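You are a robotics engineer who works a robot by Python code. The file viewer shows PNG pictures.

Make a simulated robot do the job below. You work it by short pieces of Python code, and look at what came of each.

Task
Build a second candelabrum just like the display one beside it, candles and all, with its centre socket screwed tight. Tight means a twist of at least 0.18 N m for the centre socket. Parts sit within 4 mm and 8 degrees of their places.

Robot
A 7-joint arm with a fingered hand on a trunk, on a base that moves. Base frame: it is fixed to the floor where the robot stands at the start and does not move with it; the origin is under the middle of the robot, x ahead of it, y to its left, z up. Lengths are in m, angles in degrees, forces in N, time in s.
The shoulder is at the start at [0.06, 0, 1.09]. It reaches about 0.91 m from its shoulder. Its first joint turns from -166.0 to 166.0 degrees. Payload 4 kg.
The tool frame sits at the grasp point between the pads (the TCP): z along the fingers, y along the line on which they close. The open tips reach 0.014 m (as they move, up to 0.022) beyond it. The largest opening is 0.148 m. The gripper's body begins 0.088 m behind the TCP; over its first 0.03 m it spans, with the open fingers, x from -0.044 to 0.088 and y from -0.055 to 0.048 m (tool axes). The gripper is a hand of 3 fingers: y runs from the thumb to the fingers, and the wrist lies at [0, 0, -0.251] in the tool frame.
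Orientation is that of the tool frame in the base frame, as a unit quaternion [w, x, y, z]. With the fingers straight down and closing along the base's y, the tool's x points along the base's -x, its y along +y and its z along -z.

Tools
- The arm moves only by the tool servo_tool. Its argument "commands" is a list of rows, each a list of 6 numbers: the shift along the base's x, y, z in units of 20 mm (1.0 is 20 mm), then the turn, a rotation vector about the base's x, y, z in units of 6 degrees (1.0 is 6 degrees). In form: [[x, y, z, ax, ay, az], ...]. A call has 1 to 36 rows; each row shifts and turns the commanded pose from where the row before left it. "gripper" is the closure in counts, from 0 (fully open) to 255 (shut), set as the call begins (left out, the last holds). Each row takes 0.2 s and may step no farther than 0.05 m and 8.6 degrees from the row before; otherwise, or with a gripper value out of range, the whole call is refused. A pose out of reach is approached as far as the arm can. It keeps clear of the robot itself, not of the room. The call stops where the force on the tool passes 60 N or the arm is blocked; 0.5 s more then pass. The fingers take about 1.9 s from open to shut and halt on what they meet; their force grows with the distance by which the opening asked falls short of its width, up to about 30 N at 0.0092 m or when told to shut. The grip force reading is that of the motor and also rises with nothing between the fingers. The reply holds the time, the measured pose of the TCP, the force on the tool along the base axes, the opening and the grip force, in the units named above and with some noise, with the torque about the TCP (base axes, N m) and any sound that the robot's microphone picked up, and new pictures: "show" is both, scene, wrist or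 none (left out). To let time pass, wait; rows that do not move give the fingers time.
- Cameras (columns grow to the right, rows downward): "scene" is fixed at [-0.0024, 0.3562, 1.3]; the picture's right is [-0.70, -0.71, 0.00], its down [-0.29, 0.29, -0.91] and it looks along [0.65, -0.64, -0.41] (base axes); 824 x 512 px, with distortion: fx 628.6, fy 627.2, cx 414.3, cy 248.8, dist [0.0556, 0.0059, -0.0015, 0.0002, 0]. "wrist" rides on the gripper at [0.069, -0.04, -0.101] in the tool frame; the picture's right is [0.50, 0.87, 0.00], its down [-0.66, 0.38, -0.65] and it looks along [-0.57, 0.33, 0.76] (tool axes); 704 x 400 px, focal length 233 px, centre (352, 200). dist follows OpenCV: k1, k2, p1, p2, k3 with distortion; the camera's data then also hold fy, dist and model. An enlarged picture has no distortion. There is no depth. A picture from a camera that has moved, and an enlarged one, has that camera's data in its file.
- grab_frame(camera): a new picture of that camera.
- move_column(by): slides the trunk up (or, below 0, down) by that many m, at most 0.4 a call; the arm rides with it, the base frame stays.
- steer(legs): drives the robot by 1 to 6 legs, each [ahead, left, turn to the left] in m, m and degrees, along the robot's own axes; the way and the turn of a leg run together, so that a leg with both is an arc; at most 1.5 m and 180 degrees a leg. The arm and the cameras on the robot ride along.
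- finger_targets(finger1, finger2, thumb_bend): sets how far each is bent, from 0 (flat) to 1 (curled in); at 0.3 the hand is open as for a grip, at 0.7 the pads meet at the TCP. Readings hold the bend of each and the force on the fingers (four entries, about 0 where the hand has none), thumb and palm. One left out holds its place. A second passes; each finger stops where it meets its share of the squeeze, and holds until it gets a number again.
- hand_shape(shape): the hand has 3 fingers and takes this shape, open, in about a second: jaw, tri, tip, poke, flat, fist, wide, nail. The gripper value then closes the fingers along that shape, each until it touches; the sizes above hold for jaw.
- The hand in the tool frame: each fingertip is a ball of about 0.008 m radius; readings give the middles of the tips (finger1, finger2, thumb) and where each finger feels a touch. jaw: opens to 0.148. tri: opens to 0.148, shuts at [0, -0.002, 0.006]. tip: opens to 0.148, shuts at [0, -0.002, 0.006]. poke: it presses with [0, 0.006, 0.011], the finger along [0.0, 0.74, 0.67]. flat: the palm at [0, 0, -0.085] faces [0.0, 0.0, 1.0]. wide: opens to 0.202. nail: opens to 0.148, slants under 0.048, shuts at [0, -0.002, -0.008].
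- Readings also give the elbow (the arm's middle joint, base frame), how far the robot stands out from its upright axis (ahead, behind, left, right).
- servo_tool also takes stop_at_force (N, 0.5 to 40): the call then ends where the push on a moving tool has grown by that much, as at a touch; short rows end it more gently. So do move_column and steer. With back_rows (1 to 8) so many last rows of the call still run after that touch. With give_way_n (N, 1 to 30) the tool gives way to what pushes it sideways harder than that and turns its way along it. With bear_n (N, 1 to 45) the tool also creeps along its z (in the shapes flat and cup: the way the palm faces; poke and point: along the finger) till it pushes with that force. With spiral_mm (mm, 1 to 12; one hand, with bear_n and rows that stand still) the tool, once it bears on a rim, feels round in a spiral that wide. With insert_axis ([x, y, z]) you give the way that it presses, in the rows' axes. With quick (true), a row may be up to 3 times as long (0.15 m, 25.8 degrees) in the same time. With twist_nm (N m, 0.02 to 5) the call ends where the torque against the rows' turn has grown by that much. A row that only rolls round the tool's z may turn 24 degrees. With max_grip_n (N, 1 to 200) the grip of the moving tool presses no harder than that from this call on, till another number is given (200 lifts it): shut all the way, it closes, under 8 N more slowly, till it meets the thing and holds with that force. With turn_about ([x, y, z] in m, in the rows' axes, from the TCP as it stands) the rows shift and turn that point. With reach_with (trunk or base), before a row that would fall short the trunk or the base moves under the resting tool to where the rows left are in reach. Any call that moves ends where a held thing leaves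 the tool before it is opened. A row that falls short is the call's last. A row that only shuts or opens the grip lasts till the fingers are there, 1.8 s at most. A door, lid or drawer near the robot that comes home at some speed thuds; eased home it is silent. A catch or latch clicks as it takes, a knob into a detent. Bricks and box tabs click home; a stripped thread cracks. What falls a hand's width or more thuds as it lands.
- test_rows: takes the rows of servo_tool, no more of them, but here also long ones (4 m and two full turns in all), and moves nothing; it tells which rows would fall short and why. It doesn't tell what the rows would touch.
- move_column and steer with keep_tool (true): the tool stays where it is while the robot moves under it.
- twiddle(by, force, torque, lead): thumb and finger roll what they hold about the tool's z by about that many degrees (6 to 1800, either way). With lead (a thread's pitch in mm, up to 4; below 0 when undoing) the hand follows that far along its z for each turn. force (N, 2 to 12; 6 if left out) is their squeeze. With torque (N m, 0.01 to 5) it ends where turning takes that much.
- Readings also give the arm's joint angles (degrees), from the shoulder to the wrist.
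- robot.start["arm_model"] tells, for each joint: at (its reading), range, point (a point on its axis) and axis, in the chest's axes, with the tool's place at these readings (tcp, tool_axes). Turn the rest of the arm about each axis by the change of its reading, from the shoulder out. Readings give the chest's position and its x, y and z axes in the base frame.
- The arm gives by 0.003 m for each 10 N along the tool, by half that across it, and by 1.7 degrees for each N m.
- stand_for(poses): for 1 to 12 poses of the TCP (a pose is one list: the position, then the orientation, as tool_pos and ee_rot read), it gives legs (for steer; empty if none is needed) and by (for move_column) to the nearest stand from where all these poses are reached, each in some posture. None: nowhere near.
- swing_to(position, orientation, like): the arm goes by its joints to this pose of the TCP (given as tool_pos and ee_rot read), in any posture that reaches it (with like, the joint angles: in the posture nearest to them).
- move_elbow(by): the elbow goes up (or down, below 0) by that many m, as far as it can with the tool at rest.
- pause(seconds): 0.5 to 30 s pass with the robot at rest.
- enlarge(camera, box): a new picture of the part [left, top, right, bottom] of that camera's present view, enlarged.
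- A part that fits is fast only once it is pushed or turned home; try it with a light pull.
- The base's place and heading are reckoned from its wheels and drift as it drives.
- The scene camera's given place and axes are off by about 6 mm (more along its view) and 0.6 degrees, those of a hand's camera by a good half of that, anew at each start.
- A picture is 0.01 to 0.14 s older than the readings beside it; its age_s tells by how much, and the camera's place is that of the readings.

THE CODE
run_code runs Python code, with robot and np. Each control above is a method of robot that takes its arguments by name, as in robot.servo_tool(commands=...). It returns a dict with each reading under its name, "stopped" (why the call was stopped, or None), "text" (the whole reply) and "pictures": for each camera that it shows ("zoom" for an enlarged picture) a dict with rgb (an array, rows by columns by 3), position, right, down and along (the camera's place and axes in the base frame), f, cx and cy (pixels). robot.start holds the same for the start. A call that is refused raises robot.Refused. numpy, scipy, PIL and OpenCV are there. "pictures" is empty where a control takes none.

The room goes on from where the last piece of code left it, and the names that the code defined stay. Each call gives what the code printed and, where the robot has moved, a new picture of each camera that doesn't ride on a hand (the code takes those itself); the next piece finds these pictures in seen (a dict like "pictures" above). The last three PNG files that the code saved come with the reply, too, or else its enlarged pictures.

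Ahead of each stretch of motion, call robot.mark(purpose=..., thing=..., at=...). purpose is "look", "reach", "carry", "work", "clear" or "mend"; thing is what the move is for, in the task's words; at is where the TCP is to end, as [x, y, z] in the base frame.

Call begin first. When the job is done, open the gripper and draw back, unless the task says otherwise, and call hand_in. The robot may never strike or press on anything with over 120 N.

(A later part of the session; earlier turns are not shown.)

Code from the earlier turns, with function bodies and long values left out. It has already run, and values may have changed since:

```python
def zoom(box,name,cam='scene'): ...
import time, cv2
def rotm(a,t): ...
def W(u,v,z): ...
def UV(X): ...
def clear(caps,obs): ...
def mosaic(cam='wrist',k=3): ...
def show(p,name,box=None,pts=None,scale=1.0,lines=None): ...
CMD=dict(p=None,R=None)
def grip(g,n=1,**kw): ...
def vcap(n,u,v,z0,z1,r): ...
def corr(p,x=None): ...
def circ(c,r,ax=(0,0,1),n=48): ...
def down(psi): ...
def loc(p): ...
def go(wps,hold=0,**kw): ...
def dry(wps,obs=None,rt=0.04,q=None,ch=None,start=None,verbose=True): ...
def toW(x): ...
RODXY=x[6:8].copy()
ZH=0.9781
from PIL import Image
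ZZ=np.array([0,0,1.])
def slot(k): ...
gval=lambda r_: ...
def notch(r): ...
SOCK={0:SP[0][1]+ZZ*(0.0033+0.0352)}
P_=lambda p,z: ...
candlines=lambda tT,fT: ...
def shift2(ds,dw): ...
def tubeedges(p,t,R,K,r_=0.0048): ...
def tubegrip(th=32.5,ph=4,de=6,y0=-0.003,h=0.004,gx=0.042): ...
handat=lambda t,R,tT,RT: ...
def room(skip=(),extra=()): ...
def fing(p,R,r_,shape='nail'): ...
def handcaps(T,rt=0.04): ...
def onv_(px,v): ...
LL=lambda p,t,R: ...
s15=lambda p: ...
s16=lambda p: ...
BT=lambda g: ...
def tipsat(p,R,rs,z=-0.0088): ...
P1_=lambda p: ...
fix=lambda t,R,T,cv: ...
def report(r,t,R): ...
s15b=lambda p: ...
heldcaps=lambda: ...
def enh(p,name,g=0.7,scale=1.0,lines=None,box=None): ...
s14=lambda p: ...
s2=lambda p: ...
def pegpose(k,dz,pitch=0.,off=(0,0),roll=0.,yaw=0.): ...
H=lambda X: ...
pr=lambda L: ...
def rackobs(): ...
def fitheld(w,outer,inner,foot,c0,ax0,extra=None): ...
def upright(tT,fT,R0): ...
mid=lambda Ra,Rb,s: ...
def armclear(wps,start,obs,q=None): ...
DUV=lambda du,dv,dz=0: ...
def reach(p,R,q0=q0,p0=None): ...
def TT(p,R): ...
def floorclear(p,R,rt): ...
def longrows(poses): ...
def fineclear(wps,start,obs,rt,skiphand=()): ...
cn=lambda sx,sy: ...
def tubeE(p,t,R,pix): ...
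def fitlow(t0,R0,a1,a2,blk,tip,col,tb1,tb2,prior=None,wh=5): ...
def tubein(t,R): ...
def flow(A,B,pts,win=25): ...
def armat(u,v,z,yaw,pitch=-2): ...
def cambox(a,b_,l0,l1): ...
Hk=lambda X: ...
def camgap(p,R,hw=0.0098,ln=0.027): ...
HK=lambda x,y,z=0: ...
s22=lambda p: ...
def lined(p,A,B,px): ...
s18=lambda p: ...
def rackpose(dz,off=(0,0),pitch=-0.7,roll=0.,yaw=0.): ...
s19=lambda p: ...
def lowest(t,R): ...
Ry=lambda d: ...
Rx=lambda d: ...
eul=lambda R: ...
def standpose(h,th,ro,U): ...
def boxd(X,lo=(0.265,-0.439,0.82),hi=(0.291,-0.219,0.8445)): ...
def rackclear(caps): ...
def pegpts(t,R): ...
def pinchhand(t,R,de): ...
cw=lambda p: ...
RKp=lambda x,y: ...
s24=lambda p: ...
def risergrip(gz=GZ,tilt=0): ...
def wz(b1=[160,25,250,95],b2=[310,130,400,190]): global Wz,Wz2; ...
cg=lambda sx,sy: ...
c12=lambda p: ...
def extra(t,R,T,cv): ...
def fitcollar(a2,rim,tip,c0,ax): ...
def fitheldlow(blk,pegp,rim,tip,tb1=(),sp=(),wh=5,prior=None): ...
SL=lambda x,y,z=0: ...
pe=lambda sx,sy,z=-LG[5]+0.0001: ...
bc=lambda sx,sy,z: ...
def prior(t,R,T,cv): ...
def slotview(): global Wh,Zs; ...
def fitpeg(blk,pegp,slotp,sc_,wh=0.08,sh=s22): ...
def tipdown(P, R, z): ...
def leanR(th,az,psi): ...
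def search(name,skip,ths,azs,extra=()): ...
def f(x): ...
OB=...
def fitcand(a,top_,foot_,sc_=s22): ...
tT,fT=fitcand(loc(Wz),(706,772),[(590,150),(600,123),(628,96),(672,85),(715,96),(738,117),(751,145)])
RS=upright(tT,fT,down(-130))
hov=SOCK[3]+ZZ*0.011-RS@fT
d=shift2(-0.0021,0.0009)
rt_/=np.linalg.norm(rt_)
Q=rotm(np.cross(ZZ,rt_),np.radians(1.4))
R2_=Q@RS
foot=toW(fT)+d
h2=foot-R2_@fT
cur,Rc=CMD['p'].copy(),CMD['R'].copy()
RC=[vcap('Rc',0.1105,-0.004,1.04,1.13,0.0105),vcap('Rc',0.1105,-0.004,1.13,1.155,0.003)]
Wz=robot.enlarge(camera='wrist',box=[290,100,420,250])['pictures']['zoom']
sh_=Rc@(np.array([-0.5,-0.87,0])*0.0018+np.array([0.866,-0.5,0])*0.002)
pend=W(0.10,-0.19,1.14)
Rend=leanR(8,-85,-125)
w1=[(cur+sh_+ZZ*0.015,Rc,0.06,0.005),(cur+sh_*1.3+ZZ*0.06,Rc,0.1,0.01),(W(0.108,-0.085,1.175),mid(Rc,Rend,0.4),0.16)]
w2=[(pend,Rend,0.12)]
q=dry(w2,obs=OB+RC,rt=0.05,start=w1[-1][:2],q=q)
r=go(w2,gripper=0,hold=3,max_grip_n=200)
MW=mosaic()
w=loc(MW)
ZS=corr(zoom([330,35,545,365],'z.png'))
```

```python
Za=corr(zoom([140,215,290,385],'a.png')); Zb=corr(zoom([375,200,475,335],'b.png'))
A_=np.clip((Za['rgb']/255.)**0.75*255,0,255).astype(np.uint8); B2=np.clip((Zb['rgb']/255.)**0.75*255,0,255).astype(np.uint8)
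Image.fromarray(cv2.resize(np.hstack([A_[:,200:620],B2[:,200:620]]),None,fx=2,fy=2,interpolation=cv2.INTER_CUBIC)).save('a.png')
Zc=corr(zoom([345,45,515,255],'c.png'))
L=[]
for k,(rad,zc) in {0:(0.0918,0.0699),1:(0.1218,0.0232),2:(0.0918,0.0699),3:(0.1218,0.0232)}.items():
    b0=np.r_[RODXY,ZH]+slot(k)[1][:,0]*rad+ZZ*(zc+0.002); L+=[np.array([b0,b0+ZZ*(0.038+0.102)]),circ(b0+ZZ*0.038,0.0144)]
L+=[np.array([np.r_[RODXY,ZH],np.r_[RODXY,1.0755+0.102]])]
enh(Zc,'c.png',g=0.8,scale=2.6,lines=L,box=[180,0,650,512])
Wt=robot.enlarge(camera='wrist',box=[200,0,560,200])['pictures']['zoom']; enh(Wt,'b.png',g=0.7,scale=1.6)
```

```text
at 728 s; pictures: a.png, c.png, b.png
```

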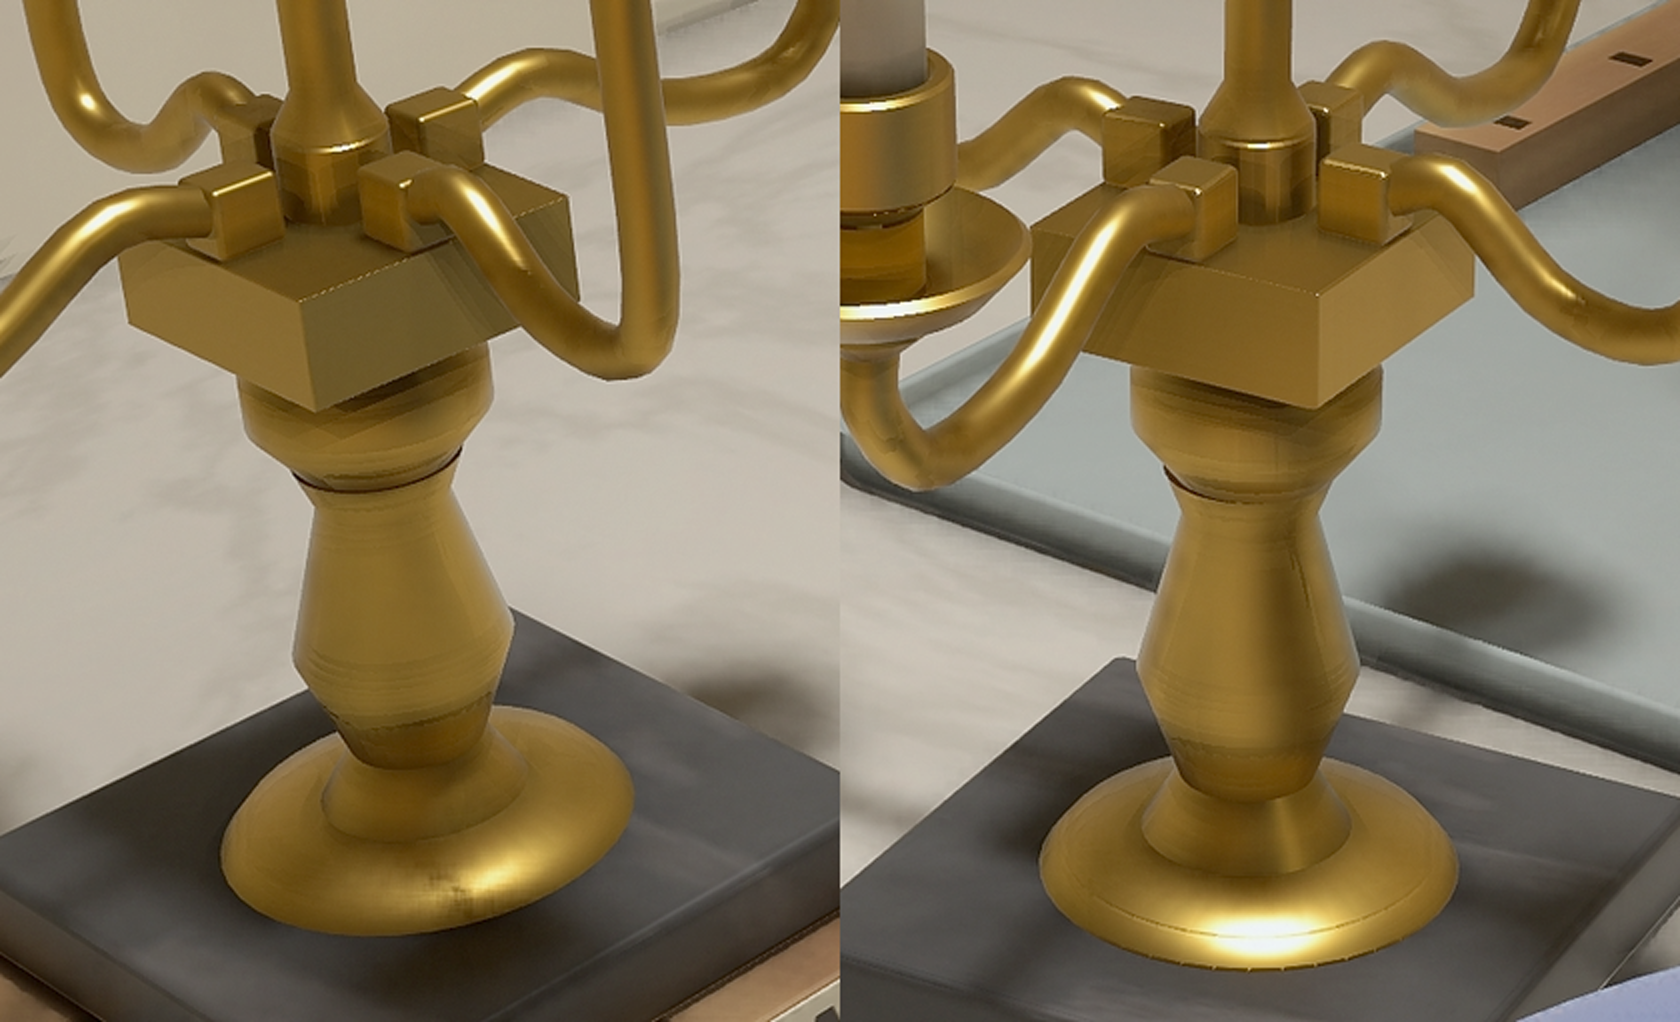

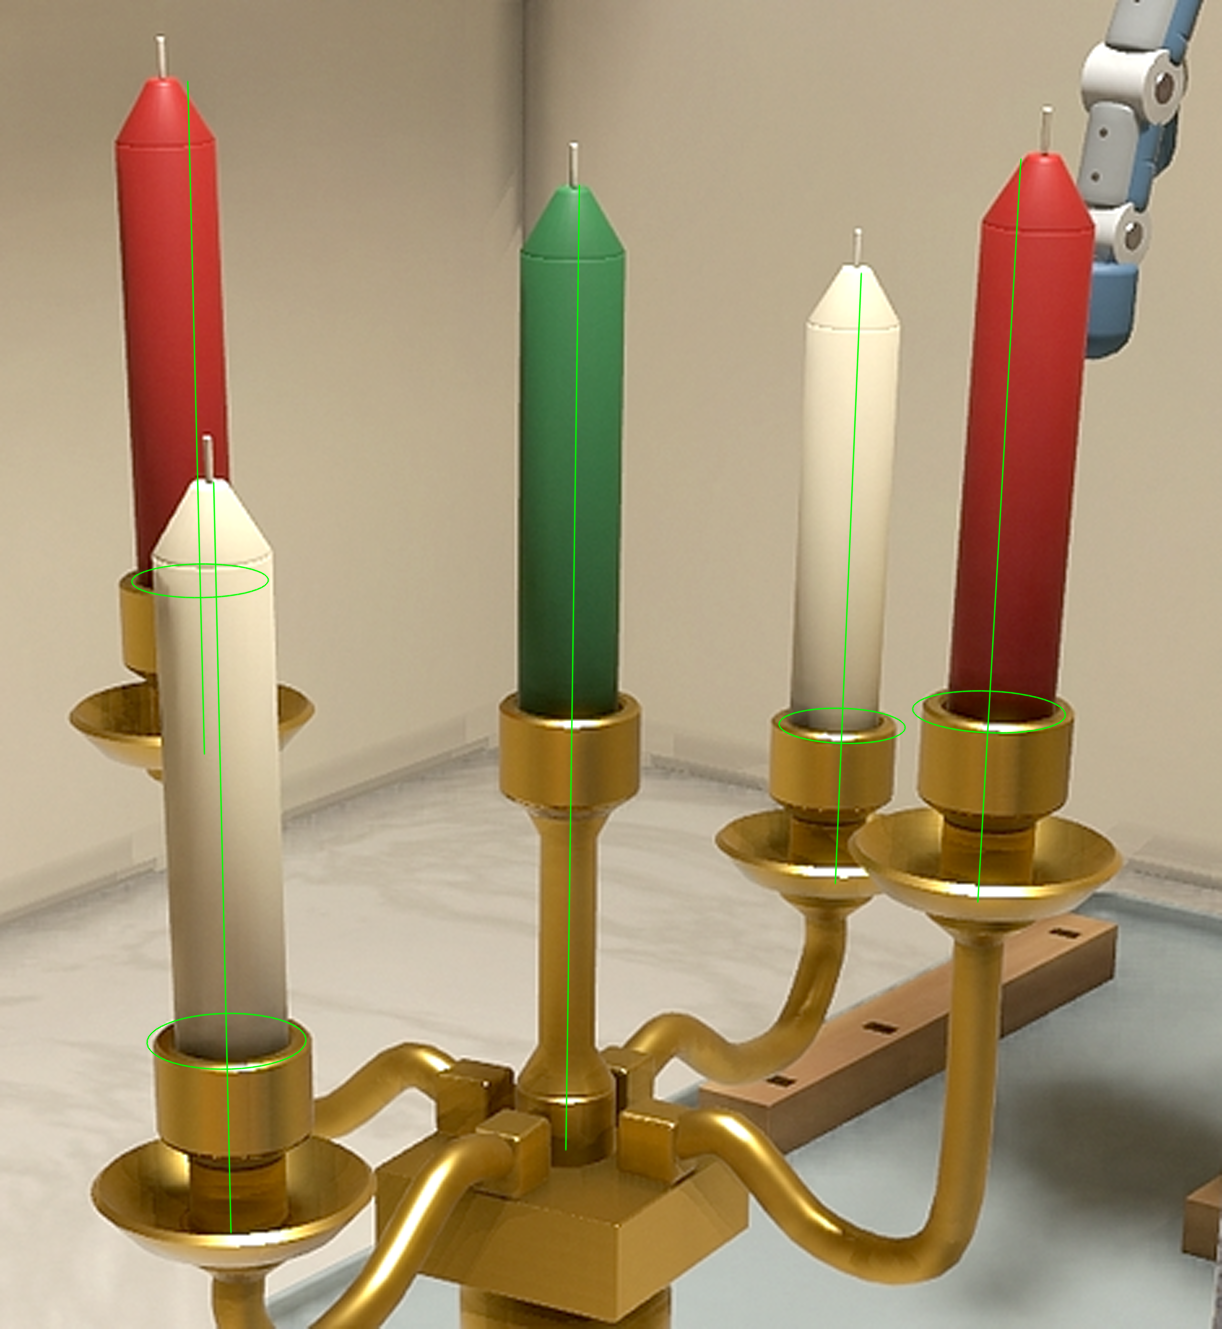

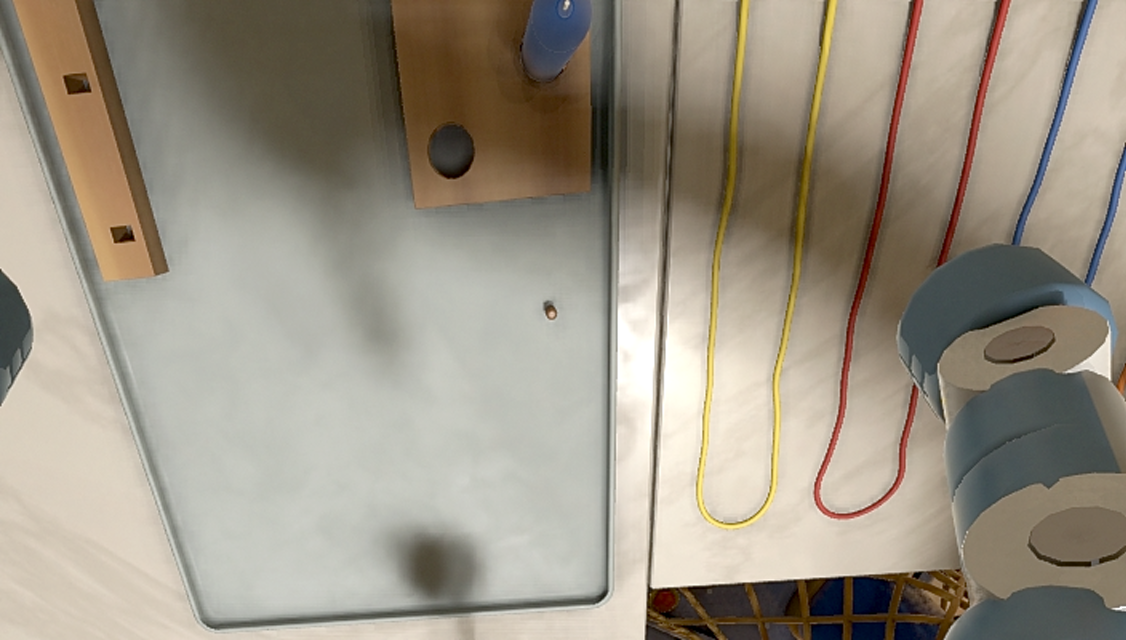

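Request:
hand_in()

```text
Handed in.
```

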